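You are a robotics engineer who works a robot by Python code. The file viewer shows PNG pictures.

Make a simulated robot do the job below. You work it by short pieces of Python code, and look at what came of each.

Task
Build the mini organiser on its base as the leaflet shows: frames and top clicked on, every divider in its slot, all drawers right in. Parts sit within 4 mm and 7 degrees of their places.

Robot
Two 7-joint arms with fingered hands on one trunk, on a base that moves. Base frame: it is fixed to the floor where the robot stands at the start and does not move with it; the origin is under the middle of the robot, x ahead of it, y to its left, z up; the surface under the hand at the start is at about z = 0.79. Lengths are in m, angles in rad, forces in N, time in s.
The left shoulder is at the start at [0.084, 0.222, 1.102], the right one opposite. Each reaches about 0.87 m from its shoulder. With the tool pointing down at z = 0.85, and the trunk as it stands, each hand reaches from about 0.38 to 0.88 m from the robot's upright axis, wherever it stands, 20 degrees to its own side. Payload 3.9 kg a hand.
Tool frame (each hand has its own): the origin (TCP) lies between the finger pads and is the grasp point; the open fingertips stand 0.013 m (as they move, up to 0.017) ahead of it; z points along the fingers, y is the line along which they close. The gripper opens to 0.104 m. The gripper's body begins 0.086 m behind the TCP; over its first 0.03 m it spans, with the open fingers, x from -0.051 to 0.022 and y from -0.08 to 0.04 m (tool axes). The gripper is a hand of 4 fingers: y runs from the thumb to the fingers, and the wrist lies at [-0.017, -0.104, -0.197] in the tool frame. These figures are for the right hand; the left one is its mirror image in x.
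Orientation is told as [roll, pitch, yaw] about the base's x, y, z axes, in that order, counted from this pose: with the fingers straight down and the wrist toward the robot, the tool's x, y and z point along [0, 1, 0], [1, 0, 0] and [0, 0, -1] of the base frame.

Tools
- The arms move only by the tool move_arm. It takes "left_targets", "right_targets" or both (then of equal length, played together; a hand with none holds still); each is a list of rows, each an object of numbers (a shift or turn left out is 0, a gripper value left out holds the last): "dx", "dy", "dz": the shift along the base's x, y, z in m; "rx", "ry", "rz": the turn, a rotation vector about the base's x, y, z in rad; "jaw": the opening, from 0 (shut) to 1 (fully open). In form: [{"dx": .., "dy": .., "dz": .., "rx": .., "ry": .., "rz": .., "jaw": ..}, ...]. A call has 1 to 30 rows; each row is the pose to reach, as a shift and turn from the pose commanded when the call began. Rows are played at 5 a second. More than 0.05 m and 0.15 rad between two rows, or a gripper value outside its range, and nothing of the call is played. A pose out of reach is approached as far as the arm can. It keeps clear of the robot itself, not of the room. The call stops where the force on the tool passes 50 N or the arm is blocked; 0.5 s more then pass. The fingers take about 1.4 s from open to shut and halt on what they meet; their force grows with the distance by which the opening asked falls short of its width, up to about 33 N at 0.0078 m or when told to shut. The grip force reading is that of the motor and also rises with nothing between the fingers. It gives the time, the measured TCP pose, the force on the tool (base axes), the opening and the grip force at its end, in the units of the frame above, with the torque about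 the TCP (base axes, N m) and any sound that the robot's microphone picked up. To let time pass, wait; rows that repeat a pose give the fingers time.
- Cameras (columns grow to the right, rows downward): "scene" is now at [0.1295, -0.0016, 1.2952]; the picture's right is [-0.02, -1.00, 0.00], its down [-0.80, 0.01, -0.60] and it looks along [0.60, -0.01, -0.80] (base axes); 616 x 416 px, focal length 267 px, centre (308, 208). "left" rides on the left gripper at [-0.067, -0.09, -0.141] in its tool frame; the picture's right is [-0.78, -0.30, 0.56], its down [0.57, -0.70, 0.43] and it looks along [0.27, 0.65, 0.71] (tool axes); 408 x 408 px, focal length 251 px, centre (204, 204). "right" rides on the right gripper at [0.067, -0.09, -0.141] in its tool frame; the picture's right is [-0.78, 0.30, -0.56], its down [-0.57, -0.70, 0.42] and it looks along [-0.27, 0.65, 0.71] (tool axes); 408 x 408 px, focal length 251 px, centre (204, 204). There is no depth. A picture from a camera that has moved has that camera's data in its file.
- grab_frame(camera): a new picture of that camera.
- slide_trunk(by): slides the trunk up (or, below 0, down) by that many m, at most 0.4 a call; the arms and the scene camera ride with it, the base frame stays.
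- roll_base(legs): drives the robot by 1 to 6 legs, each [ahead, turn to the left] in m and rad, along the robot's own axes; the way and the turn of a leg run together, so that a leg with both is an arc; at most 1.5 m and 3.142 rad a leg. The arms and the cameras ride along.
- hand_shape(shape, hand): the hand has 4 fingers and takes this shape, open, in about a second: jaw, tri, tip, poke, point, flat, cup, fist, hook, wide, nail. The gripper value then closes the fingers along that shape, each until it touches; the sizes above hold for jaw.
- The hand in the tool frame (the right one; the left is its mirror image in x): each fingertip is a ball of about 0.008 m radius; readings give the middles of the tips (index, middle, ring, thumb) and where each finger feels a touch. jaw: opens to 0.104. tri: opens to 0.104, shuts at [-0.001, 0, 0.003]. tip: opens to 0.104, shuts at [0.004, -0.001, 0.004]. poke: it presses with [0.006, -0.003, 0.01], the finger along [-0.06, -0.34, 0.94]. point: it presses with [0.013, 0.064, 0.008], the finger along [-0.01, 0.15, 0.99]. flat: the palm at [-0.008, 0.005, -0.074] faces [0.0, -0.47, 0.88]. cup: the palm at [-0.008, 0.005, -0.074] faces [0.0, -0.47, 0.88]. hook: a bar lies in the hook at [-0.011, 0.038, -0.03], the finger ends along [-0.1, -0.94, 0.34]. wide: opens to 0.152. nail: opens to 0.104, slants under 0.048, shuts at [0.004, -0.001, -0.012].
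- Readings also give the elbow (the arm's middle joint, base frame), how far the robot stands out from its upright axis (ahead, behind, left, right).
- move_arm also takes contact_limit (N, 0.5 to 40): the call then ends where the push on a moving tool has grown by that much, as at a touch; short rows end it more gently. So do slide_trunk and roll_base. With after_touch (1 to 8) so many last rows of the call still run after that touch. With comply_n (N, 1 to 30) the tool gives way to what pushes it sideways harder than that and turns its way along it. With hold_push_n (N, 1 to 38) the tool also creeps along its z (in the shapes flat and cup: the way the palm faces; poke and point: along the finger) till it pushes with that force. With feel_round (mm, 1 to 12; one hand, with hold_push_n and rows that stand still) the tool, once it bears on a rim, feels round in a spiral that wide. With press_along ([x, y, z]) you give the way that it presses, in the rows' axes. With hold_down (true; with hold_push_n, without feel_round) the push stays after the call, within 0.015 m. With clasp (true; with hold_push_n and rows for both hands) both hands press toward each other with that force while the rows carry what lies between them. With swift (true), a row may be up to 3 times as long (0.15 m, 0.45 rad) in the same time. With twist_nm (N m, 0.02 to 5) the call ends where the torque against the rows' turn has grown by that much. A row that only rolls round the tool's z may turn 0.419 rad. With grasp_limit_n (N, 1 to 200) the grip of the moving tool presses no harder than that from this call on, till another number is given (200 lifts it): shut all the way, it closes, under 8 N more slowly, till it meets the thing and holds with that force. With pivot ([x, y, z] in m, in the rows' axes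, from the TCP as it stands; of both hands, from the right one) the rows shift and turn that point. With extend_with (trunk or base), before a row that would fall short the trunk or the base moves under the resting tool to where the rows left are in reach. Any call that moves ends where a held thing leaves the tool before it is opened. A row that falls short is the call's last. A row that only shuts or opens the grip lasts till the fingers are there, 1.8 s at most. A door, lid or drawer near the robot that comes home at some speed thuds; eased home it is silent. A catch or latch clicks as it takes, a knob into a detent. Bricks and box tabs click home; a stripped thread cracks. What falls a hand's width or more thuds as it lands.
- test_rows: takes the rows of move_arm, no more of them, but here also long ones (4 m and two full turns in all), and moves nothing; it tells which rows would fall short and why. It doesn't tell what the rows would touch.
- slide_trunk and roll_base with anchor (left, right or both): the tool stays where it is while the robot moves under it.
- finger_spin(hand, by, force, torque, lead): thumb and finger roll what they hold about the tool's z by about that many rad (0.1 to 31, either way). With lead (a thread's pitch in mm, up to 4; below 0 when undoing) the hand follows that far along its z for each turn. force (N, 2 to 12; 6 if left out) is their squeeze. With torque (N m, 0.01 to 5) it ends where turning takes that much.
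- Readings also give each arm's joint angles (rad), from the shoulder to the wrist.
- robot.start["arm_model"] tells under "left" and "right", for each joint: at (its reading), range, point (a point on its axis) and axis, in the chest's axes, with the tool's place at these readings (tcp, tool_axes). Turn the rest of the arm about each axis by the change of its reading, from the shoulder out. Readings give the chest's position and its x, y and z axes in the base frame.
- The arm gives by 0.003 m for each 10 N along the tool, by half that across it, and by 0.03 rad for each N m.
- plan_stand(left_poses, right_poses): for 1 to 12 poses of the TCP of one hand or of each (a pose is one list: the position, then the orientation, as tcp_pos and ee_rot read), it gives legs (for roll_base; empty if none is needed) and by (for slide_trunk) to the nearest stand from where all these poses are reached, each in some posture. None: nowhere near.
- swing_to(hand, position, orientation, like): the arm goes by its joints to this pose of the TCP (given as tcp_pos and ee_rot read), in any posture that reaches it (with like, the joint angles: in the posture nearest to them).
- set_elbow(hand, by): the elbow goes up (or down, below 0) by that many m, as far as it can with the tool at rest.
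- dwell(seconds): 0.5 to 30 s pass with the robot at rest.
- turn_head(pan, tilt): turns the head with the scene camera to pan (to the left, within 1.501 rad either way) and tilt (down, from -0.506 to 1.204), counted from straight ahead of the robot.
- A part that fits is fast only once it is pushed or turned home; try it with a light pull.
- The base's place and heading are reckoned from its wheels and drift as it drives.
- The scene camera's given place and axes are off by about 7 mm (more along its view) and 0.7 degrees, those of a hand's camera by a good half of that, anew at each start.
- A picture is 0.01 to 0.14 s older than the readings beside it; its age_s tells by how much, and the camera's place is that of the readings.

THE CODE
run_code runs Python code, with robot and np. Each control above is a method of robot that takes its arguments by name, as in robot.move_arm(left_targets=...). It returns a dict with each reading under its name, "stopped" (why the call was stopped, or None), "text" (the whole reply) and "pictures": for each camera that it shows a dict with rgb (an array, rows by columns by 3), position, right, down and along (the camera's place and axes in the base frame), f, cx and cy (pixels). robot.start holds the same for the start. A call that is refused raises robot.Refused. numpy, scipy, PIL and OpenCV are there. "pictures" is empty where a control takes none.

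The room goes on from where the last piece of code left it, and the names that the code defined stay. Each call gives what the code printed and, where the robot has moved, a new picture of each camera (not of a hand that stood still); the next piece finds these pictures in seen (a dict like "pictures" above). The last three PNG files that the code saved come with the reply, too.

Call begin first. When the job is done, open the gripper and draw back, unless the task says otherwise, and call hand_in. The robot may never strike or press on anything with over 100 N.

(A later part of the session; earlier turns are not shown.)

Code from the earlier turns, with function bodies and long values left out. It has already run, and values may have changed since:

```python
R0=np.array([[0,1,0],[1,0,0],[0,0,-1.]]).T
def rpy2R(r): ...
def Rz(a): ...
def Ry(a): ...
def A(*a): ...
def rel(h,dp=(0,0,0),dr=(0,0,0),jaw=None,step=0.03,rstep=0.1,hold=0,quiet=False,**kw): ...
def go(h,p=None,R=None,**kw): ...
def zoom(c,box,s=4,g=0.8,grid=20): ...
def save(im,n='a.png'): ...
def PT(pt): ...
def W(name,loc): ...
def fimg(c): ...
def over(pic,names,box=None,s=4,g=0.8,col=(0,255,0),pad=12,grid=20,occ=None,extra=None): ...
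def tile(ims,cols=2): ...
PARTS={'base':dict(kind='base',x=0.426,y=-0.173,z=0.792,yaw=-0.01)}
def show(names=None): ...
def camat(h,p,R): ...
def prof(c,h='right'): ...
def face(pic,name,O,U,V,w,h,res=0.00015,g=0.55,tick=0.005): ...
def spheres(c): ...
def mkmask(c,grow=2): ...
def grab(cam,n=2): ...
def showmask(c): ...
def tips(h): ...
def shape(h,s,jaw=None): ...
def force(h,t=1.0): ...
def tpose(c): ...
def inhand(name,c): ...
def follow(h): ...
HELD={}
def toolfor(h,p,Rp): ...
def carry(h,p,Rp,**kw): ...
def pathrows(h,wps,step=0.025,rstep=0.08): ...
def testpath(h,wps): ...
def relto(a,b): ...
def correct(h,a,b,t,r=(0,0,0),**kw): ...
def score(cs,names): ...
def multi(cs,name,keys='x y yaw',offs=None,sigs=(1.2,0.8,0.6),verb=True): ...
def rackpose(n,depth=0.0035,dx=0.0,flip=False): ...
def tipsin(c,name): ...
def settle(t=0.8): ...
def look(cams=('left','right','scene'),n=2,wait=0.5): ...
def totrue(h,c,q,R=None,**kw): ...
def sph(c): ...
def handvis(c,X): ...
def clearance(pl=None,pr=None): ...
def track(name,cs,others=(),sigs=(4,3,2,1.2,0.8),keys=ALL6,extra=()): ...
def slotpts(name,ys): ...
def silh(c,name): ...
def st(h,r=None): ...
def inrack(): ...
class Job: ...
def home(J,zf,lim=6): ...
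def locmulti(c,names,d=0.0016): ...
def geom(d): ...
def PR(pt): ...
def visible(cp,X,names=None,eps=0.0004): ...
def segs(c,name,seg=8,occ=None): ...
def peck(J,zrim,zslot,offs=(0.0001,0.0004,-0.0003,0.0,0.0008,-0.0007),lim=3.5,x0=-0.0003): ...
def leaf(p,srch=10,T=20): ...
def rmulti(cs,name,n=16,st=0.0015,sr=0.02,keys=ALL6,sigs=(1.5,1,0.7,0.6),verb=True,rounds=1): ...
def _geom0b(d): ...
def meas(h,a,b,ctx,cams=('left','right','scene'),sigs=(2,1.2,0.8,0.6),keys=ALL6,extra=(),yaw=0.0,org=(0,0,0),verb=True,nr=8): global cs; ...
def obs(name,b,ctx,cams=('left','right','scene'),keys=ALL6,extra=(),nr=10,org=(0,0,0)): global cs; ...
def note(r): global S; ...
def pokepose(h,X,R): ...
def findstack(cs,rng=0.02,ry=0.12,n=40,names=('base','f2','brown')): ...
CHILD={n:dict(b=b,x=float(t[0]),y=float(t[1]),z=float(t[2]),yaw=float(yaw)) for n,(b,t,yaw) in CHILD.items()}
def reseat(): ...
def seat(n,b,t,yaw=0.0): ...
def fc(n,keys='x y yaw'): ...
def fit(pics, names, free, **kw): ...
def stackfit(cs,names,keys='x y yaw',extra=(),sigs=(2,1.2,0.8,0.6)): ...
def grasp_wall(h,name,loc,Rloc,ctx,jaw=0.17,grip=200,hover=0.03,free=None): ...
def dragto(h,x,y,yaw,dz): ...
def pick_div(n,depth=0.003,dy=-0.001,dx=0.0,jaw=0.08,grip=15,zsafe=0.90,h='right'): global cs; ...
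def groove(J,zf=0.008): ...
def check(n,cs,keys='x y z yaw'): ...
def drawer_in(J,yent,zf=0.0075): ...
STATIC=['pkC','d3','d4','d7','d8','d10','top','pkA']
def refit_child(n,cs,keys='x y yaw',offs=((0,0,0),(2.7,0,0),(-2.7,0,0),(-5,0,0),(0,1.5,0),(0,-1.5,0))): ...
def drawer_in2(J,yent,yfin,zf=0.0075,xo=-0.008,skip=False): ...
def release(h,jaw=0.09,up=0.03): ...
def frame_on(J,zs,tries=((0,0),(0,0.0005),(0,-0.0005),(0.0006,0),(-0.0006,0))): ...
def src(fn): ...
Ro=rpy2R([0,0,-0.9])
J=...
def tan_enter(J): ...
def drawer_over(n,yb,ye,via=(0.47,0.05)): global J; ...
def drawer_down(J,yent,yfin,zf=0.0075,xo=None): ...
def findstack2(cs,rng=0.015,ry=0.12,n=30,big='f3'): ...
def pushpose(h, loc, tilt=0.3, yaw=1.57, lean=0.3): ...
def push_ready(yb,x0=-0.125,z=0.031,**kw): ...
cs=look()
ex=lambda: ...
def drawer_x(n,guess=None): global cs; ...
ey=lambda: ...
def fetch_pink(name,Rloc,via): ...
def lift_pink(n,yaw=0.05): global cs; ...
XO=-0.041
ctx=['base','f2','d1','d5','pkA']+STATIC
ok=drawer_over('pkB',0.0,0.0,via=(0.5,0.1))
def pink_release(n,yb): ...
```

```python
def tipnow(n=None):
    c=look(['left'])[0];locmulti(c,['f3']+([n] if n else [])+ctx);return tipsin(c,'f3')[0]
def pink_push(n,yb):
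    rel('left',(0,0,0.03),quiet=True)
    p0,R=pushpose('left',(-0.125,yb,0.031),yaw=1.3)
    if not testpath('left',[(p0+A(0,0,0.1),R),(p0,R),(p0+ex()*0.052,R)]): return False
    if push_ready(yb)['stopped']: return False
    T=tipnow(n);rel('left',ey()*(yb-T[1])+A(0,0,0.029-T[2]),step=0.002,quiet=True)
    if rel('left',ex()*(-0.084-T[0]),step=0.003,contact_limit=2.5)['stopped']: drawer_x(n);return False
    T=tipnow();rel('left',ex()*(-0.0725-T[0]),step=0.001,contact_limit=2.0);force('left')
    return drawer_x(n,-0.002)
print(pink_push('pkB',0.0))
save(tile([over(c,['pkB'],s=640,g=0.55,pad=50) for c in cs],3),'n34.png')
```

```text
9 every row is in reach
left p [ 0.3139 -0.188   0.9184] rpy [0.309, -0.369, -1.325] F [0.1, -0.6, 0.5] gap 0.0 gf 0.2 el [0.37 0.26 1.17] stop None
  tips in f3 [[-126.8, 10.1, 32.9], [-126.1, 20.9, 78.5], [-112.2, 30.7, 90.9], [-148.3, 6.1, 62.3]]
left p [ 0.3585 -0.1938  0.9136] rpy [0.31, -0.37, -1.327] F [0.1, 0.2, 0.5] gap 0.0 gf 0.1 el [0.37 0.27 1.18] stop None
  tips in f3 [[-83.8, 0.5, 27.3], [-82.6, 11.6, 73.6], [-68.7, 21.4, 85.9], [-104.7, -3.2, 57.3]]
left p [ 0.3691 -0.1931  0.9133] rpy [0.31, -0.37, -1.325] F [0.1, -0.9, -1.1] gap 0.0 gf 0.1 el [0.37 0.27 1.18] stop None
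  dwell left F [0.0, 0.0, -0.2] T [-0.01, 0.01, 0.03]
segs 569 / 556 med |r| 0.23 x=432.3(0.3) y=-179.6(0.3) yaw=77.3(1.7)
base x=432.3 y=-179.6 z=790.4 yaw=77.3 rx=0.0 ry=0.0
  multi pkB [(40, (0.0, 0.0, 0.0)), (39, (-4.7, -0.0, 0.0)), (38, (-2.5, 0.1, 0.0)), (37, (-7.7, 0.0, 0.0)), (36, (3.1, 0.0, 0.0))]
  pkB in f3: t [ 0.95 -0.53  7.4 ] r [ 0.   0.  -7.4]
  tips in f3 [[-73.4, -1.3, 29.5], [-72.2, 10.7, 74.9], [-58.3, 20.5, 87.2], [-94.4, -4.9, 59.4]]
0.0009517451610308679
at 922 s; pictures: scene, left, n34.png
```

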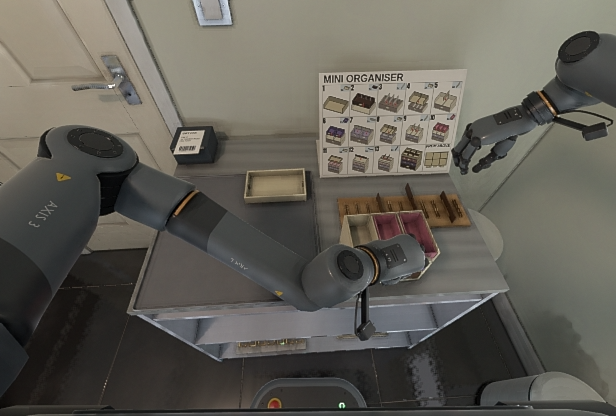

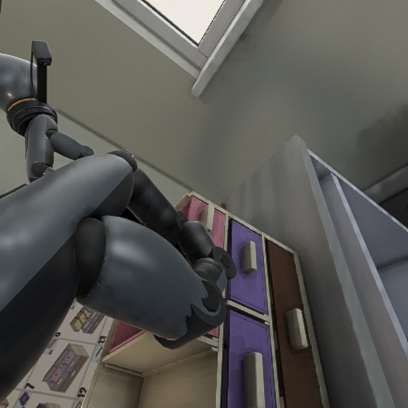

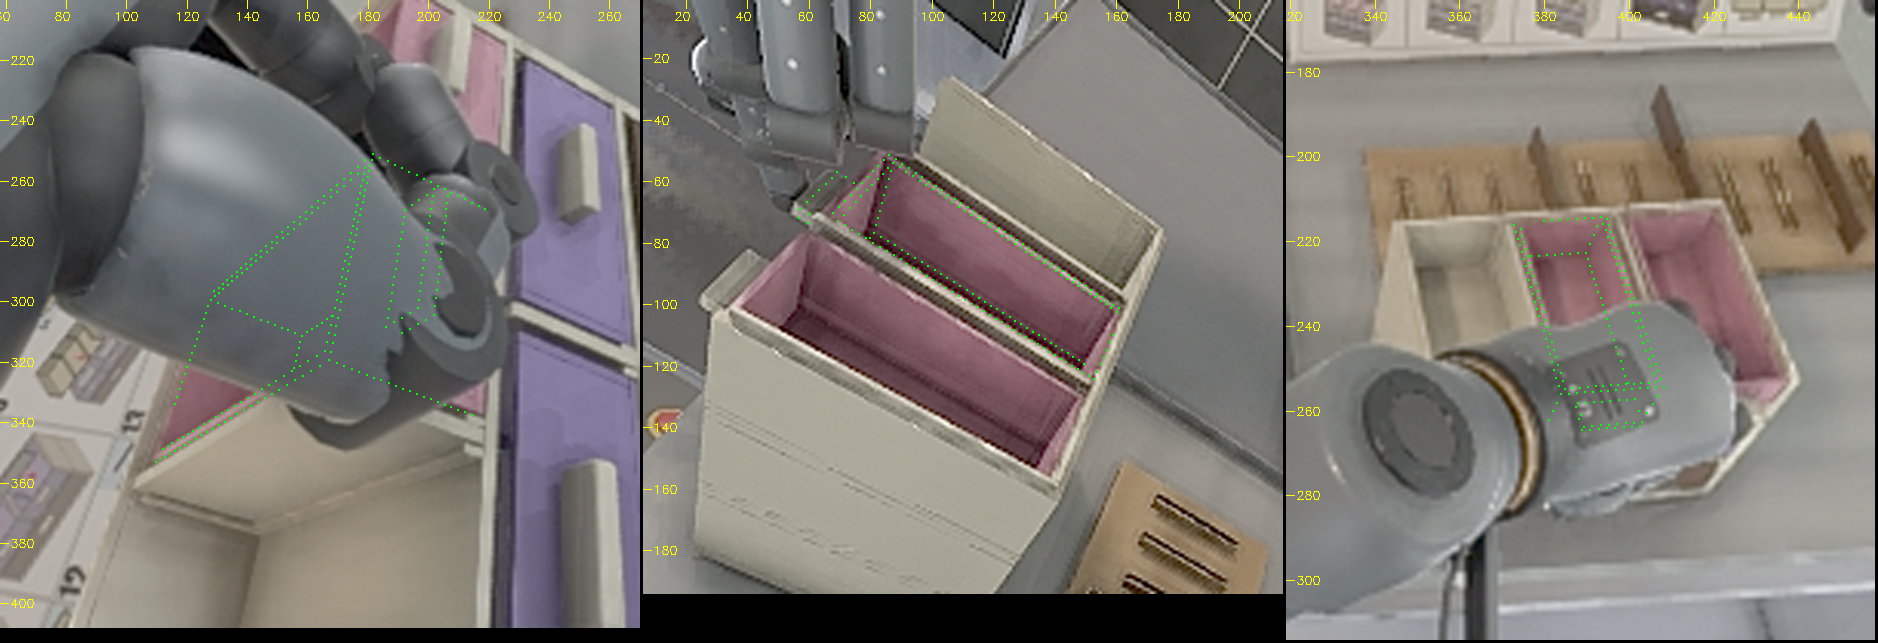

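```python
rel('left',ex()*0.003,step=0.001,contact_limit=1.5);force('left');tips('left');tipnow()
rel('left',-ex()*0.015,step=0.005,quiet=True);rel('left',(0,0,0.1),quiet=True)
go('left',A(0.45,-0.02,1.0),Ro,quiet=True);shape('left','tri',0.17)
go('left',A(0.45,-0.02,0.985),Ro,quiet=True)
CHILD['pkB']['x']=-0.002;reseat()
drawer_x('pkB',-0.002);refit_child('pkA',cs);check('d5',cs,'x y z yaw ry');check('d1',cs,'x y z yaw ry');reseat()
save(tile([over(c,['pkB'],s=640,g=0.55,pad=50) for c in cs],3),'n35.png')
```

```text
left p [ 0.3667 -0.1925  0.9146] rpy [0.31, -0.37, -1.325] F [-1.4, 0.2, -0.4] gap 0.0 gf 0.0 el [0.37 0.27 1.18] stop stopped in row 3 (left hand): the force on the tool changed by as much as w
  dwell left F [-1.3, 0.8, -0.4] T [0.0, 0.0, -0.02]
  tips [[-0.0071, 0.0013, 0.0036], [0.011, -0.0044, -0.0452], [0.0299, -0.0067, -0.054], [-0.0182, 0.0032, -0.0328]] [('left_touch', [[-0.0013, 0.0022, 0.006], None, None, None])]
  tips in f3 [[-72.3, -11.7, 28.5], [-73.7, 12.4, 75.0], [-59.7, 22.0, 87.3], [-95.1, -5.9, 58.4]]
segs 959 / 894 med |r| 0.18 x=433.5(0.1) y=-181.0(0.1) yaw=90.2(1.1)
base x=433.5 y=-181.0 z=790.4 yaw=90.2 rx=0.0 ry=0.0
  multi pkB [(123, (0.0, 0.0, 0.0)), (116, (-2.5, -0.0, 0.0)), (111, (-5.2, -0.1, 0.0)), (111, (2.7, 0.0, 0.0)), (109, (3.5, 0.0, 0.0))]
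  pkB in f3: t [-1.77 -0.86  7.4 ] r [0.  0.  3.6]
  tips in f3 [[34.3, 141.1, 96.9], [49.6, 152.4, 96.9], [52.5, 181.6, 154.7], [21.0, 174.5, 97.6]]
  multi pkA [(88, (0.0, 0.0, 0.0)), (88, (-0.0, -0.0, 0.0)), (88, (-0.0, -0.0, 0.0)), (75, (-2.5, 0.0, 0.0)), (75, (-4.0, 0.0, 0.0)), (71, (2.6, 0.0, 0.0))]
  pkA in f3: t [ -1.87 -59.42   7.4 ] r [ 0.   0.  -2.2]
segs 44 / 44 med |r| 0.11 x=432.6(0.5) y=-211.3(0.2) z=891.5(0.2) yaw=96.8(7.6) ry=0.0(6.9)
  d5 in f3: t [ -3.66 -30.09   8.53] r [-0.   0.   6.6]
segs 46 / 47 med |r| 0.04 x=428.3(0.4) y=-151.5(0.2) z=890.1(0.2) yaw=94.7(6.3) ry=-1.3(6.5)
  d1 in f3: t [-2.54 29.77  7.11] r [ 0.  -1.3  4.6]
at 933 s; pictures: scene, left, n35.png
```

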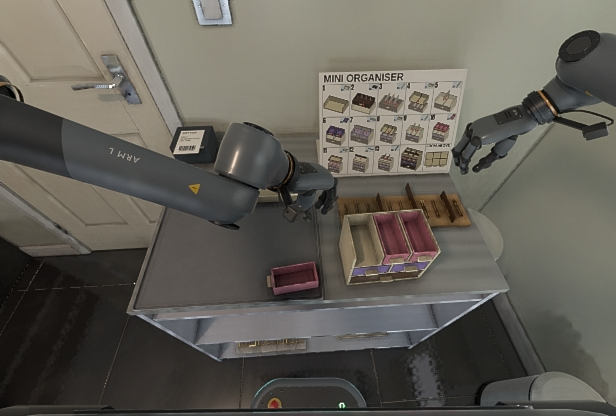

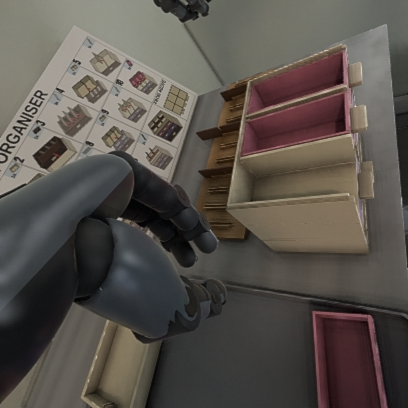

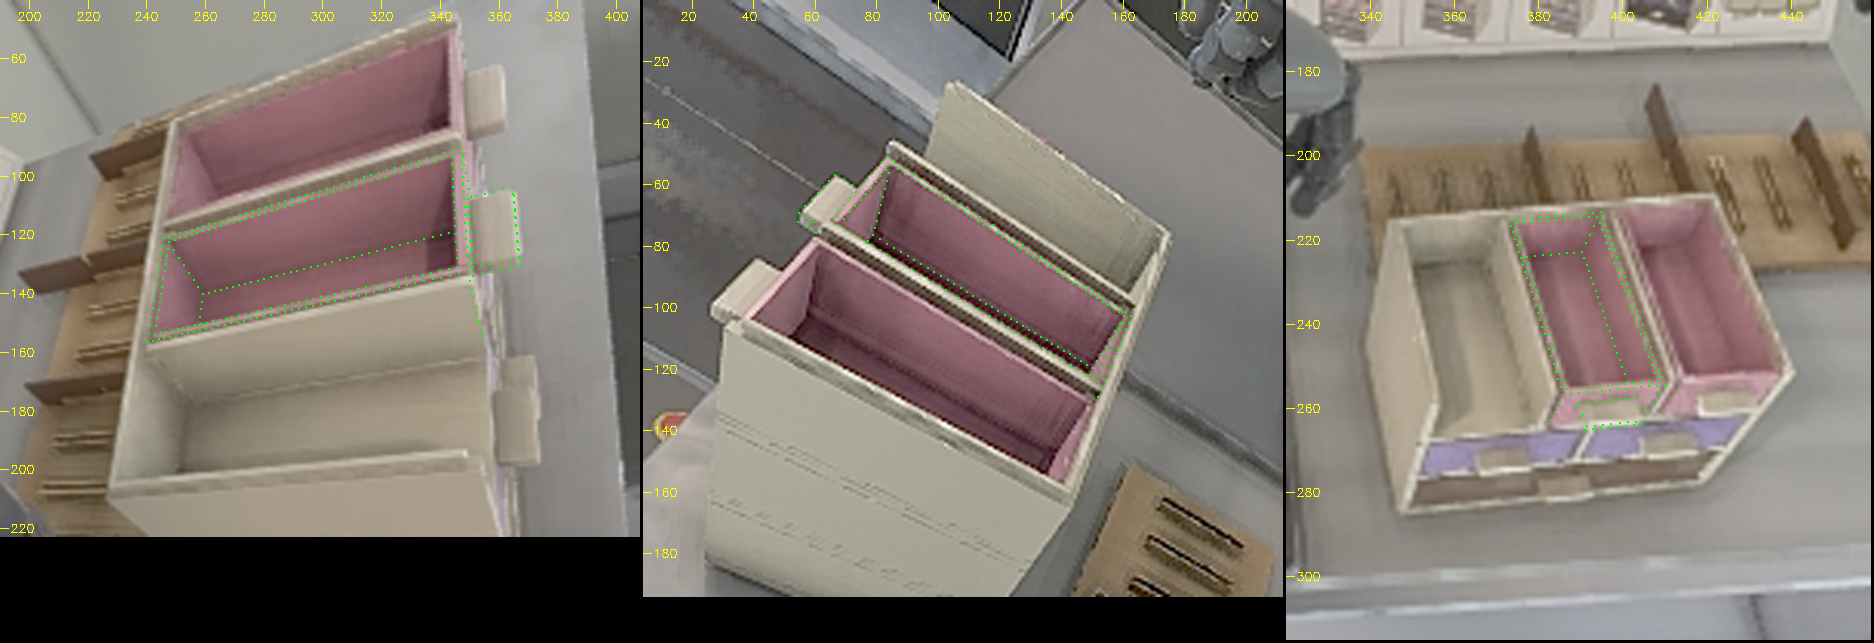

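```python
STATIC[:]=['d4','d7','d10','top']
ctx=['base','f2','d1','d5','pkA','pkB']+STATIC
name='pkC';Rloc=Rz(-0.04)@Ry(-0.08);loc=(0.0509,-0.002,0.029)
Rg=PR(PARTS[name])@Rloc@R0;q=W(name,loc)-Rg@A(0,0,0.0035)
print(q,PR(PARTS['f3']).T@(q-PT(PARTS['f3'])))
if testpath('left',[(q+A(0,0.02,0.16),Rg),(q+A(0,0,0.05),Rg),(q,Rg)]):
    go('left',q+A(0,0.02,0.16),Rg,jaw=0.12,quiet=True)
    go('left',q+A(0,0.0,0.06),Rg,step=0.005,contact_limit=2.5)
    cs=look();save(tile([zoom(cs[2],(260,180,460,320),s=4),zoom(cs[1],(60,0,260,140),s=4)],2),'n36.png')
```

```text
[ 0.3874 -0.0216  0.8271] [-0.0316  0.1628 -0.0559]
6 every row is in reach
left p [ 0.3884 -0.0222  0.8869] rpy [-0.004, -0.079, -1.437] F [0.7, -0.3, -0.5] gap 0.0109 gf 0.0 el [0.33 0.39 1.26] stop None
at 940 s; pictures: scene, left, n36.png
```

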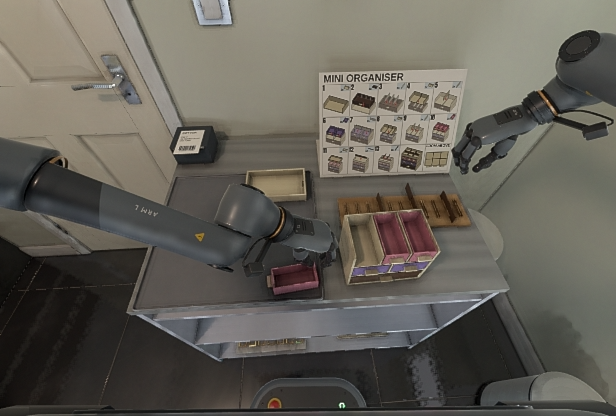

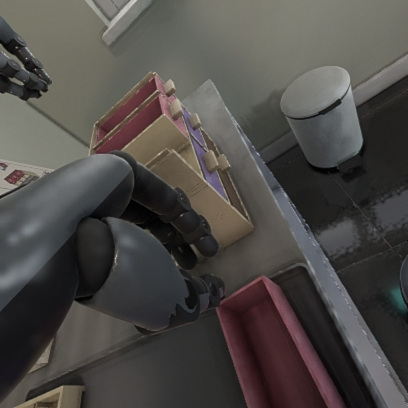

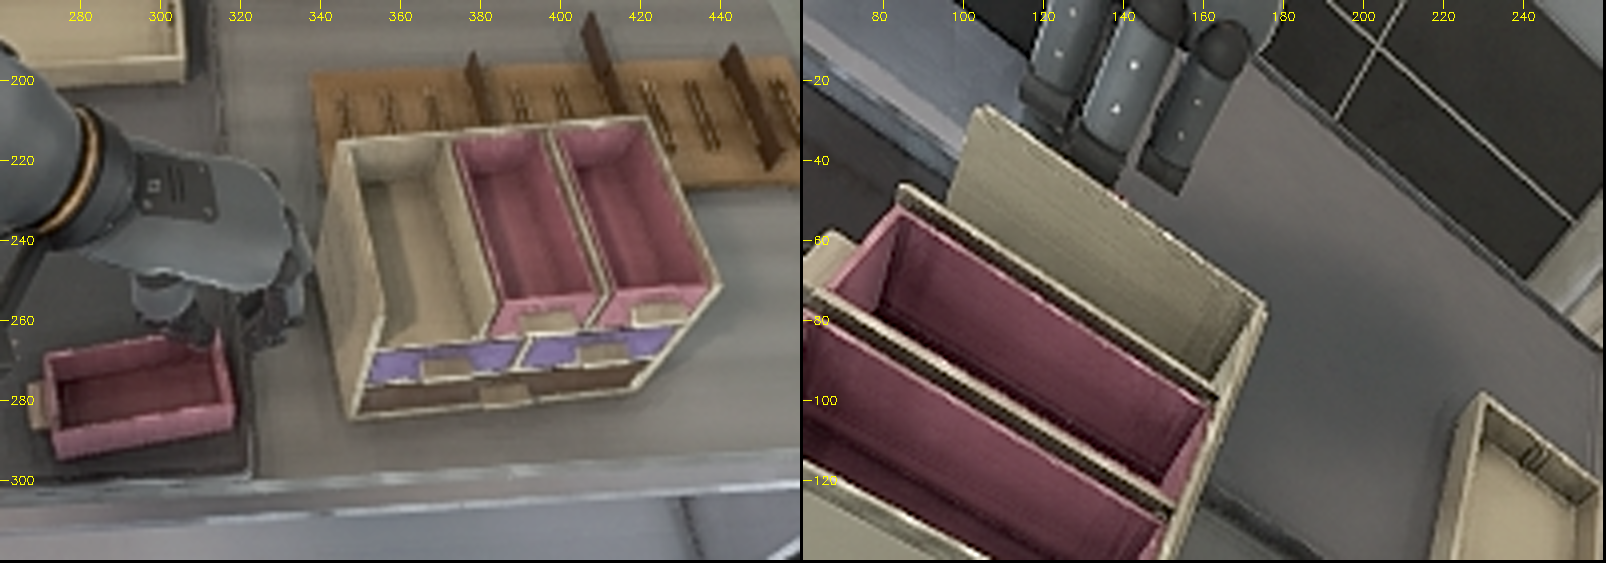

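```python
if grasp_wall('left','pkC',loc,Rloc,STATIC+['base','f2','f3'],jaw=0.12):
    lift_pink('pkC',yaw=0.03)
    save(tile([over(c,['pkC'],s=620,g=0.55,pad=30) for c in (cs[0],cs[2])],3),'n37.png')
```

```text
segs 229 / 234 med |r| 0.21 x=380.5(0.3) y=29.0(0.4) yaw=-1398.0(3.1)
left p [ 0.3887 -0.0206  0.8279] rpy [0.004, -0.078, -1.445] F [-0.5, -0.3, -0.8] gap 0.0109 gf 0.0 el [0.32 0.39 1.21] stop None
  tips in pkC [[61.9, -10.1, 30.2], [62.8, 8.3, 30.2], [38.3, 28.4, 86.5], [33.5, -1.3, 29.2]]
  in hand [ -0.2 -50.1  29.5] [ 2. 76. 46.]
left p [ 0.3889 -0.0207  0.8276] rpy [0.006, -0.078, -1.445] F [-0.6, 0.4, 0.6] gap 0.0 gf 33.3 el [0.32 0.39 1.21] stop None
  tips [[-0.0061, 0.0075, 0.0041], [0.0109, 0.0072, 0.0036], [0.03, -0.0073, -0.058], [0.0012, -0.0057, 0.0015]] [('left_touch', [[-0.008, 0.0034, 0.0036], [0.0107, 0.0019, 0.0025], None, [0.0009, -0.0004, 0.0023]])]
left p [ 0.3871 -0.0206  0.849 ] rpy [0.006, -0.08, -1.445] F [-0.3, -0.4, -0.9] gap 0.0 gf 33.1 el [0.33 0.39 1.23] stop None
  tips [[-0.0061, 0.0075, 0.0041], [0.0109, 0.0072, 0.0036], [0.0301, -0.0048, -0.0633], [0.0001, -0.0054, 0.0023]] [('left_touch', [[-0.0091, 0.003, 0.0041], [0.0108, 0.0021, 0.0031], None, [-0.0007, 0.0003, 0.0029]])]
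  rmulti pkC [(79, (0.0, 0.0, 0.0)), (79, (-0.0, -0.0, 0.0)), (79, (-0.0, 0.0, -0.0)), (79, (0.0, 0.0, -0.0)), (79, (-0.0, 0.0, -0.0))]
  in hand [  0. -53.  28.] [20. 77. 49.]
pkC x=380.7 y=30.1 z=857.5 yaw=-1397.2 rx=21.4 ry=-1.4
at 949 s; pictures: scene, left, n37.png
```

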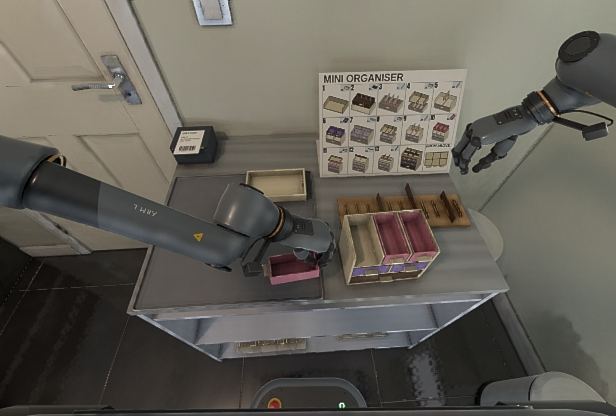

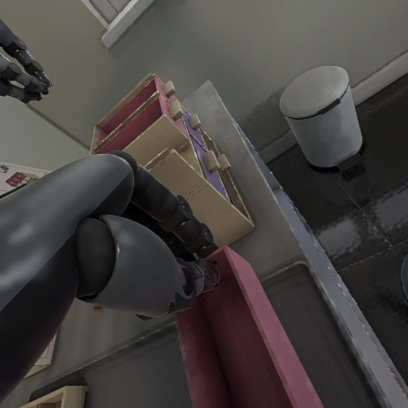

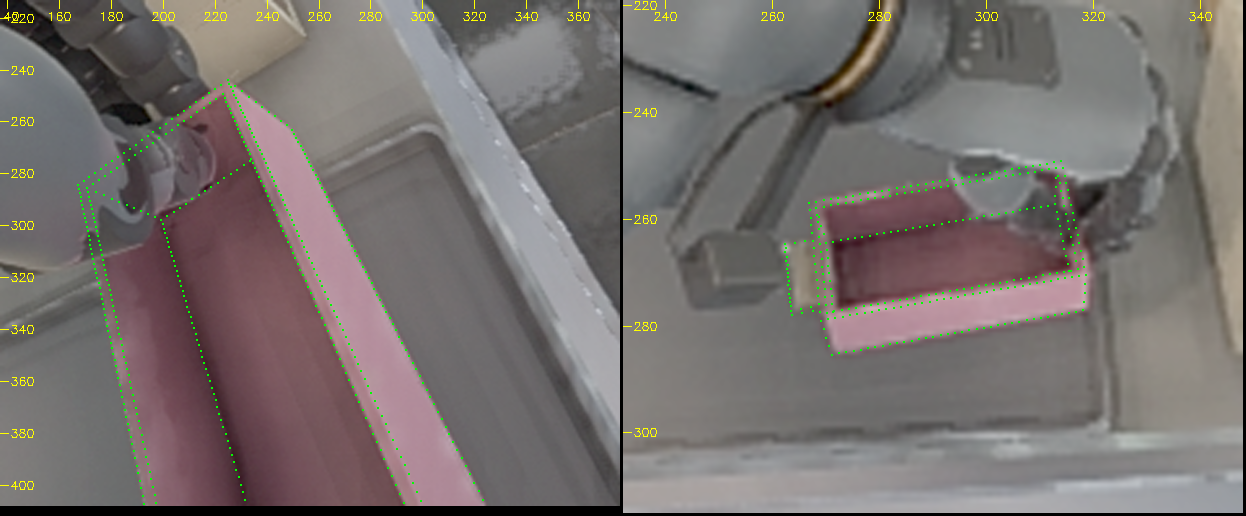

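```python
go('right',A(0.555,-0.315,1.015),rpy2R([0,0,1.5]),quiet=True)
ok=drawer_over('pkC',0.0595,0.0586,via=(0.44,0.0));print(ok)
if ok: J.show('n38.png',n=2,size=800,pad=40)
```

```text
[ 0.4381 -0.1237  0.981 ] [-0.0176 -0.0775  0.0418] 0.14988462430444344
12 every row is in reach
  pkC/f3 t [-41.03  55.71  65.57] r [-3. -4. 31.] | hand [ -1.9 -53.   28.7] | sc 116/171 F [-0.05, 0.0, -0.58]
  pkC/f3 t [-41.72  59.41  55.18] r [ 1.  1. -5.] | hand [ -1.3 -53.1  28.8] | sc 114/168 F [0.19, -0.07, -0.02]
True
at 960 s; pictures: scene, right, left, n38.png
```

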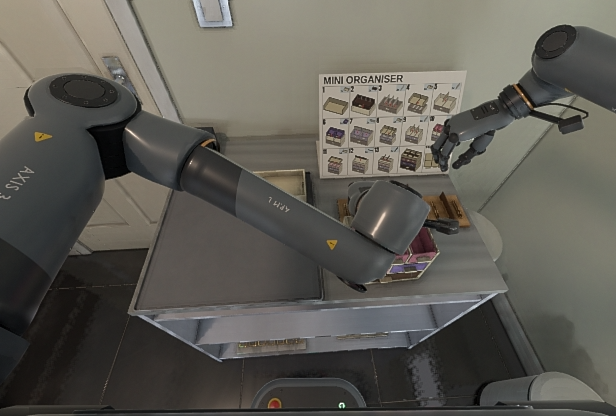

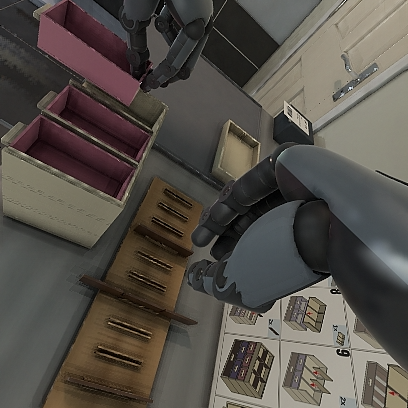

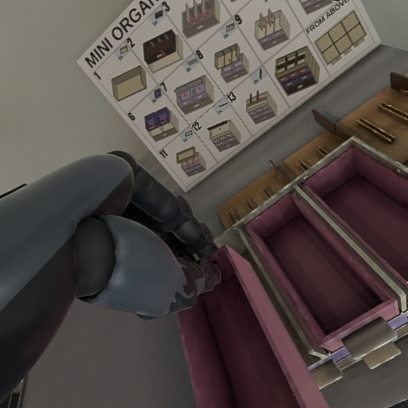

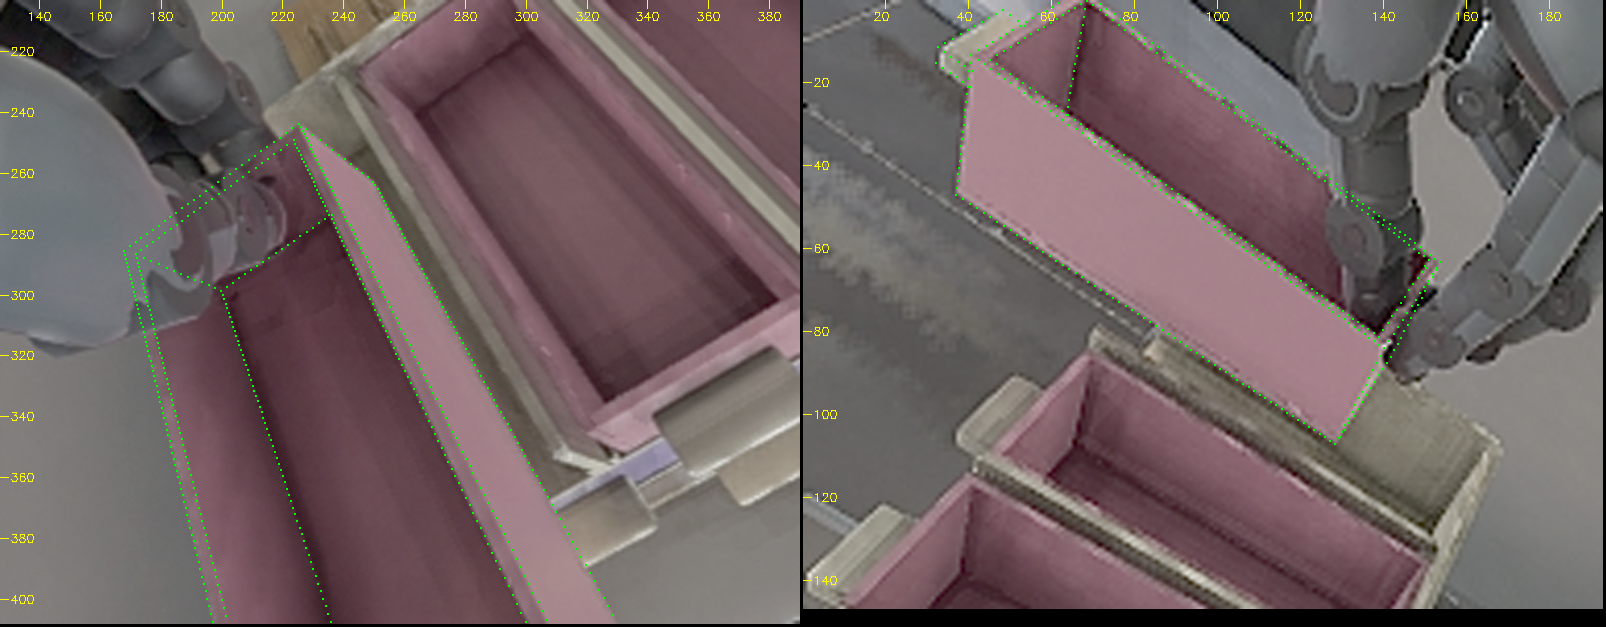

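```python
ok=drawer_down(J,0.0585,0.0595);print(ok);J.show('n39.png',n=2,size=800,pad=50)
```

```text
pkC/f3 t [-40.6   58.98  54.11] r [ 1.  1. -3.] | hand [ -1.3 -53.1  28.7] | sc 122/176 F [0.24, -0.22, -0.41]
  pkC/f3 t [-40.77  57.55  39.41] r [-0.  3.  7.] | hand [ -1.4 -53.1  28.8] | sc 104/160 F [-0.24, 0.4, -0.39]
  pkC/f3 t [-41.41  60.22  15.86] r [  1.   3. -13.] | hand [ -0.4 -53.   29.4] | sc 96/145 F [-0.32, -0.53, -0.25]
  pkC/f3 t [-40.64  60.    15.35] r [ 2. -5. -3.] | hand [ -0.1 -53.   29.4] | sc 101/142 F [-0.14, 0.19, -0.41]
  pkC/f3 t [-41.03  59.46   6.91] r [1. 0. 5.] | hand [ -0.6 -53.2  29.3] | sc 78/132 F [0.17, 0.3, 1.99]
True
at 970 s; pictures: scene, left, n39.png
```

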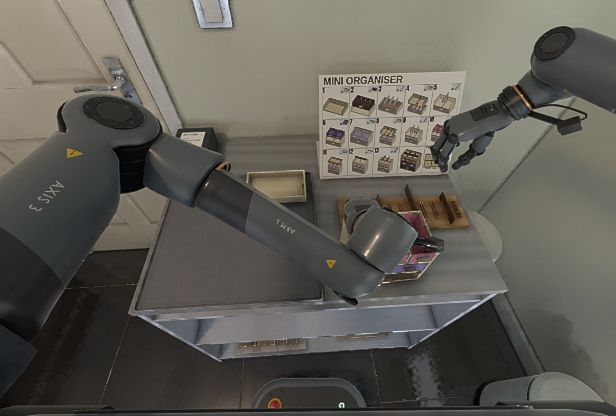

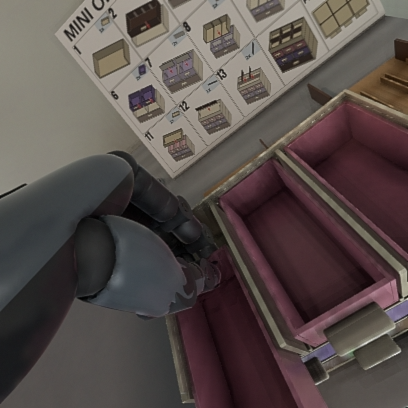

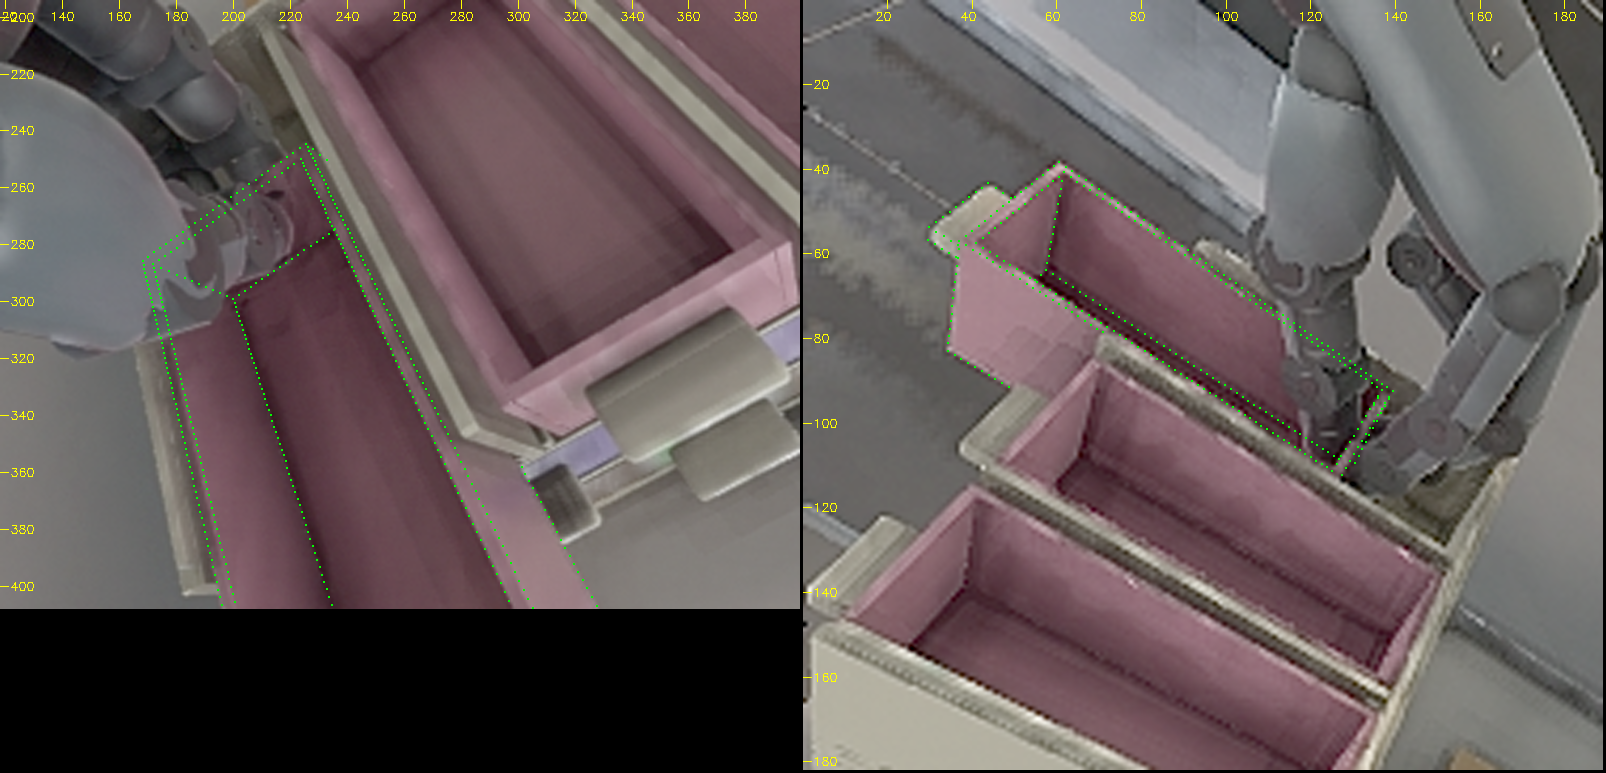

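```python
pink_release('pkC',0.0595)
rel('left',(0,0,0.03),quiet=True)
p0,R=pushpose('left',(-0.125,0.0595,0.031),yaw=1.3)
if testpath('left',[(p0+A(0,0,0.1),R),(p0,R),(p0+ex()*0.052,R)]):
    go('left',p0+A(0,0,0.1),R,quiet=True)
    shape('left','poke');tips('left');settle(1.5);tips('left')
    go('left',p0+A(0,0,0.03),R,quiet=True);tips('left')
    go('left',p0,R,step=0.005,contact_limit=2.5);tips('left');T=tipnow('pkC')
```

```text
left p [ 0.4383 -0.1222  0.9224] rpy [-0.021, -0.079, 0.026] F [0.9, 0.2, -0.1] gap 0.0078 gf 0.0 el [0.38 0.22 1.22] stop None
  tips [[-0.0069, 0.0135, 0.0037], [0.0112, 0.0129, 0.0043], [0.0296, -0.0068, -0.0536], [-0.0006, -0.014, 0.0028]] []
  dwell left F [0.6, 0.1, -0.2] T [0.01, -0.01, 0.02]
left p [ 0.4395 -0.1234  0.9369] rpy [-0.021, -0.079, 0.026] F [-0.3, -0.3, 0.7] gap 0.008 gf 0.0 el [0.38 0.22 1.22] stop None
  tips [[-0.0069, 0.0135, 0.0037], [0.0112, 0.0129, 0.0043], [0.0296, -0.0068, -0.0536], [-0.0006, -0.014, 0.0028]] []
segs 640 / 523 med |r| 0.17 x=433.8(0.2) y=-180.0(0.3) yaw=89.1(1.4)
base x=433.8 y=-180.0 z=790.4 yaw=89.1 rx=0.0 ry=0.0
  multi pkC [(98, (0.0, 0.0, 0.0)), (88, (-4.4, -0.0, 0.0)), (86, (2.0, -0.0, 0.0)), (85, (-2.1, -0.0, 0.0)), (77, (4.9, 0.0, 0.0))]
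  pkC in f3: t [-41.    59.27   7.4 ] r [0.  0.  2.7]
  tips in f3 [[23.4, 49.0, 86.8], [24.0, 67.1, 85.7], [1.3, 88.3, 141.5], [-3.6, 57.1, 85.4]]
9 every row is in reach
  tips [[-0.0068, 0.0042, 0.004], [0.011, -0.0039, -0.0428], [0.0298, -0.0075, -0.0511], [-0.0108, -0.0009, -0.037]] []
  tips [[-0.0067, 0.0001, 0.003], [0.0111, -0.0032, -0.0464], [0.0299, -0.0074, -0.0537], [-0.0066, -0.0038, -0.0401]] []
  tips [[-0.0067, 0.0001, 0.003], [0.0111, -0.0032, -0.0464], [0.0299, -0.0074, -0.0537], [-0.0066, -0.0038, -0.0401]] []
left p [ 0.3071 -0.1301  0.9192] rpy [0.319, -0.365, -1.315] F [-0.2, -0.3, 0.7] gap 0.0001 gf 0.1 el [0.38 0.27 1.24] stop None
  tips [[-0.0067, 0.0001, 0.003], [0.0111, -0.0032, -0.0464], [0.0299, -0.0074, -0.0537], [-0.0066, -0.0038, -0.0401]] []
  tips in f3 [[-126.1, 59.2, 32.1], [-128.3, 80.8, 80.0], [-114.3, 91.7, 90.5], [-142.3, 74.9, 69.0]]
at 986 s; pictures: scene, left
```

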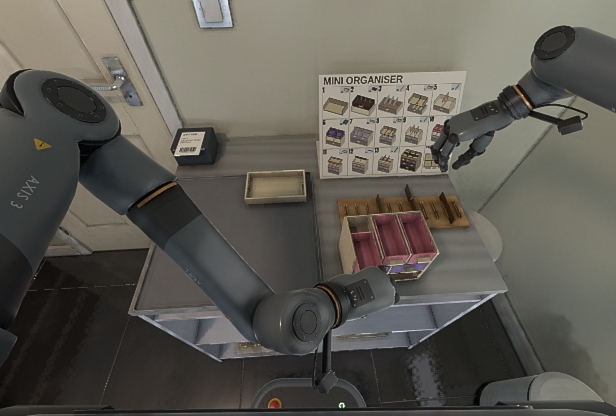

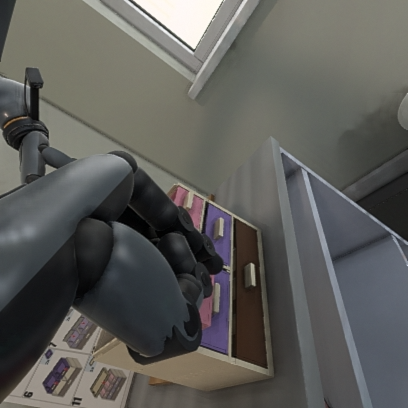

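```python
rel('left',A(0,0,0.029-T[2]),step=0.002,quiet=True)
r=rel('left',ex()*(-0.084-T[0]),step=0.003,contact_limit=2.5)
if not r['stopped']:
    T=tipnow();r=rel('left',ex()*(-0.0728-T[0]),step=0.001,contact_limit=2.0);force('left');tips('left')
print(drawer_x('pkC',-0.002))
save(tile([over(c,['pkC'],s=640,g=0.55,pad=50) for c in cs],3),'n40.png')
```

```text
left p [ 0.3501 -0.1255  0.9156] rpy [0.318, -0.365, -1.313] F [-0.1, 0.0, -0.2] gap 0.0001 gf 0.0 el [0.37 0.28 1.26] stop None
  tips in f3 [[-84.5, 60.2, 28.7], [-86.6, 81.9, 76.6], [-72.6, 92.8, 87.1], [-100.7, 76.0, 65.6]]
left p [ 0.3616 -0.1233  0.9159] rpy [0.32, -0.365, -1.315] F [-0.3, 0.3, 0.4] gap 0.0001 gf 0.1 el [0.38 0.28 1.26] stop None
  dwell left F [-0.6, 0.9, 0.1] T [-0.01, -0.03, -0.02]
  tips [[-0.0067, 0.0001, 0.003], [0.0111, -0.0032, -0.0464], [0.0299, -0.0074, -0.0537], [-0.0066, -0.0038, -0.0401]] [('left_touch', [[0.0001, 0.0013, 0.0056], None, None, None])]
segs 635 / 639 med |r| 0.28 x=433.8(0.3) y=-180.7(0.2) yaw=88.2(1.4)
base x=433.8 y=-180.7 z=790.4 yaw=88.2 rx=0.0 ry=0.0
  multi pkC [(38, (0.0, 0.0, 0.0)), (35, (-3.3, -0.2, 0.0)), (34, (-2.9, -0.1, 0.0)), (33, (3.5, -0.2, 0.0)), (31, (5.5, -0.2, 0.0))]
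  pkC in f3: t [-2.14 59.2   7.4 ] r [0.  0.  0.5]
  tips in f3 [[-73.1, 59.9, 29.6], [-75.1, 81.5, 77.5], [-61.2, 92.5, 88.0], [-89.2, 75.6, 66.6]]
-0.002138817630023255
at 996 s; pictures: scene, left, n40.png
```

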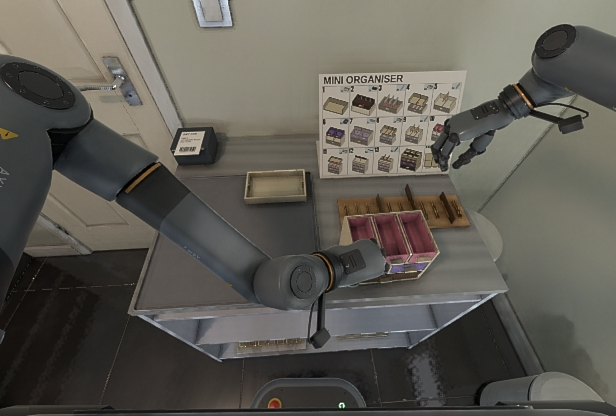

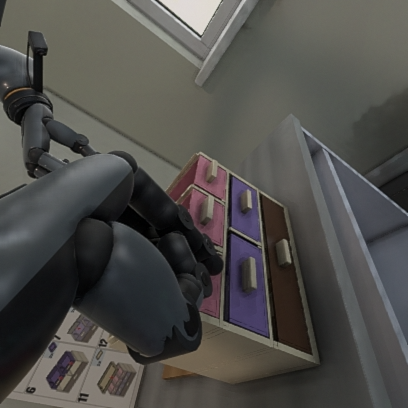

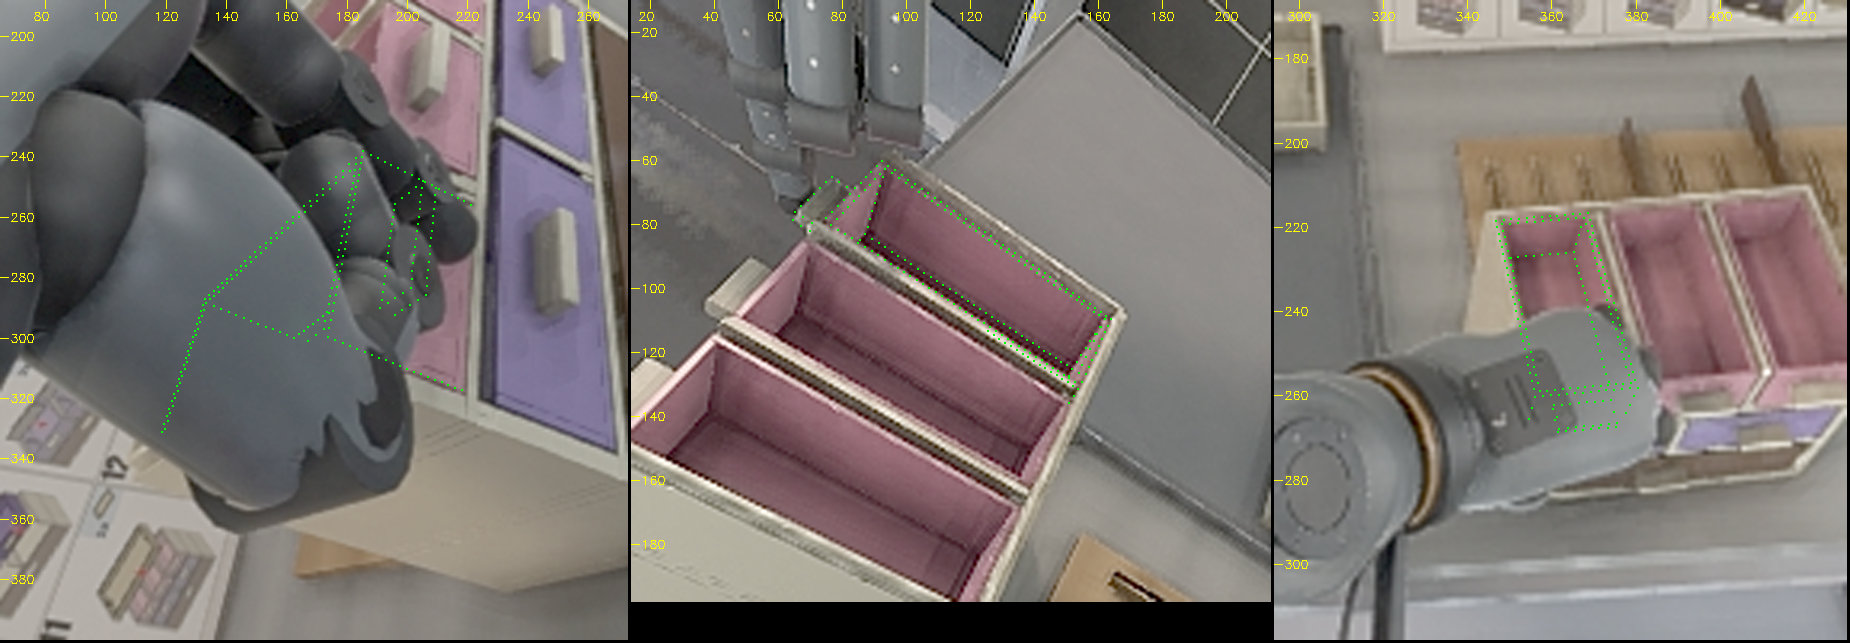

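```python
rel('left',ex()*0.0015,step=0.001,contact_limit=1.5);force('left')
rel('left',-ex()*0.02,step=0.005,quiet=True)
rel('left',A(0,0.04,0.03),quiet=True)
cs=look()
for c in cs[:2]: locmulti(c,['f3']+ctx)
stackfit(cs,['base','f2','f3','d1','d5'],sigs=(1.5,1,0.7));show(['base'])
im=face(cs[0],'base',(-0.0551,0.1,0.15),(0,-1,0),(0,0,-1),0.2,0.16,res=0.00018)
save(tile([im,over(cs[0],['brown','puA','puB','pkA','pkB','pkC'],s=800,g=0.55,pad=10)],2),'n41.png')
```

```text
left p [ 0.3625 -0.1246  0.9163] rpy [0.32, -0.365, -1.315] F [-0.8, -0.4, 0.1] gap 0.0001 gf 0.1 el [0.38 0.28 1.26] stop stopped in row 2 (left hand): the force on the tool changed by as much as w
  dwell left F [-1.6, 0.2, -0.3] T [0.02, 0.04, 0.0]
segs 623 / 623 med |r| 0.29 x=434.0(0.2) y=-180.9(0.2) yaw=89.4(1.6)
base x=434.0 y=-180.9 z=790.4 yaw=89.4 rx=0.0 ry=0.0
at 1000 s; pictures: scene, left, n41.png
```

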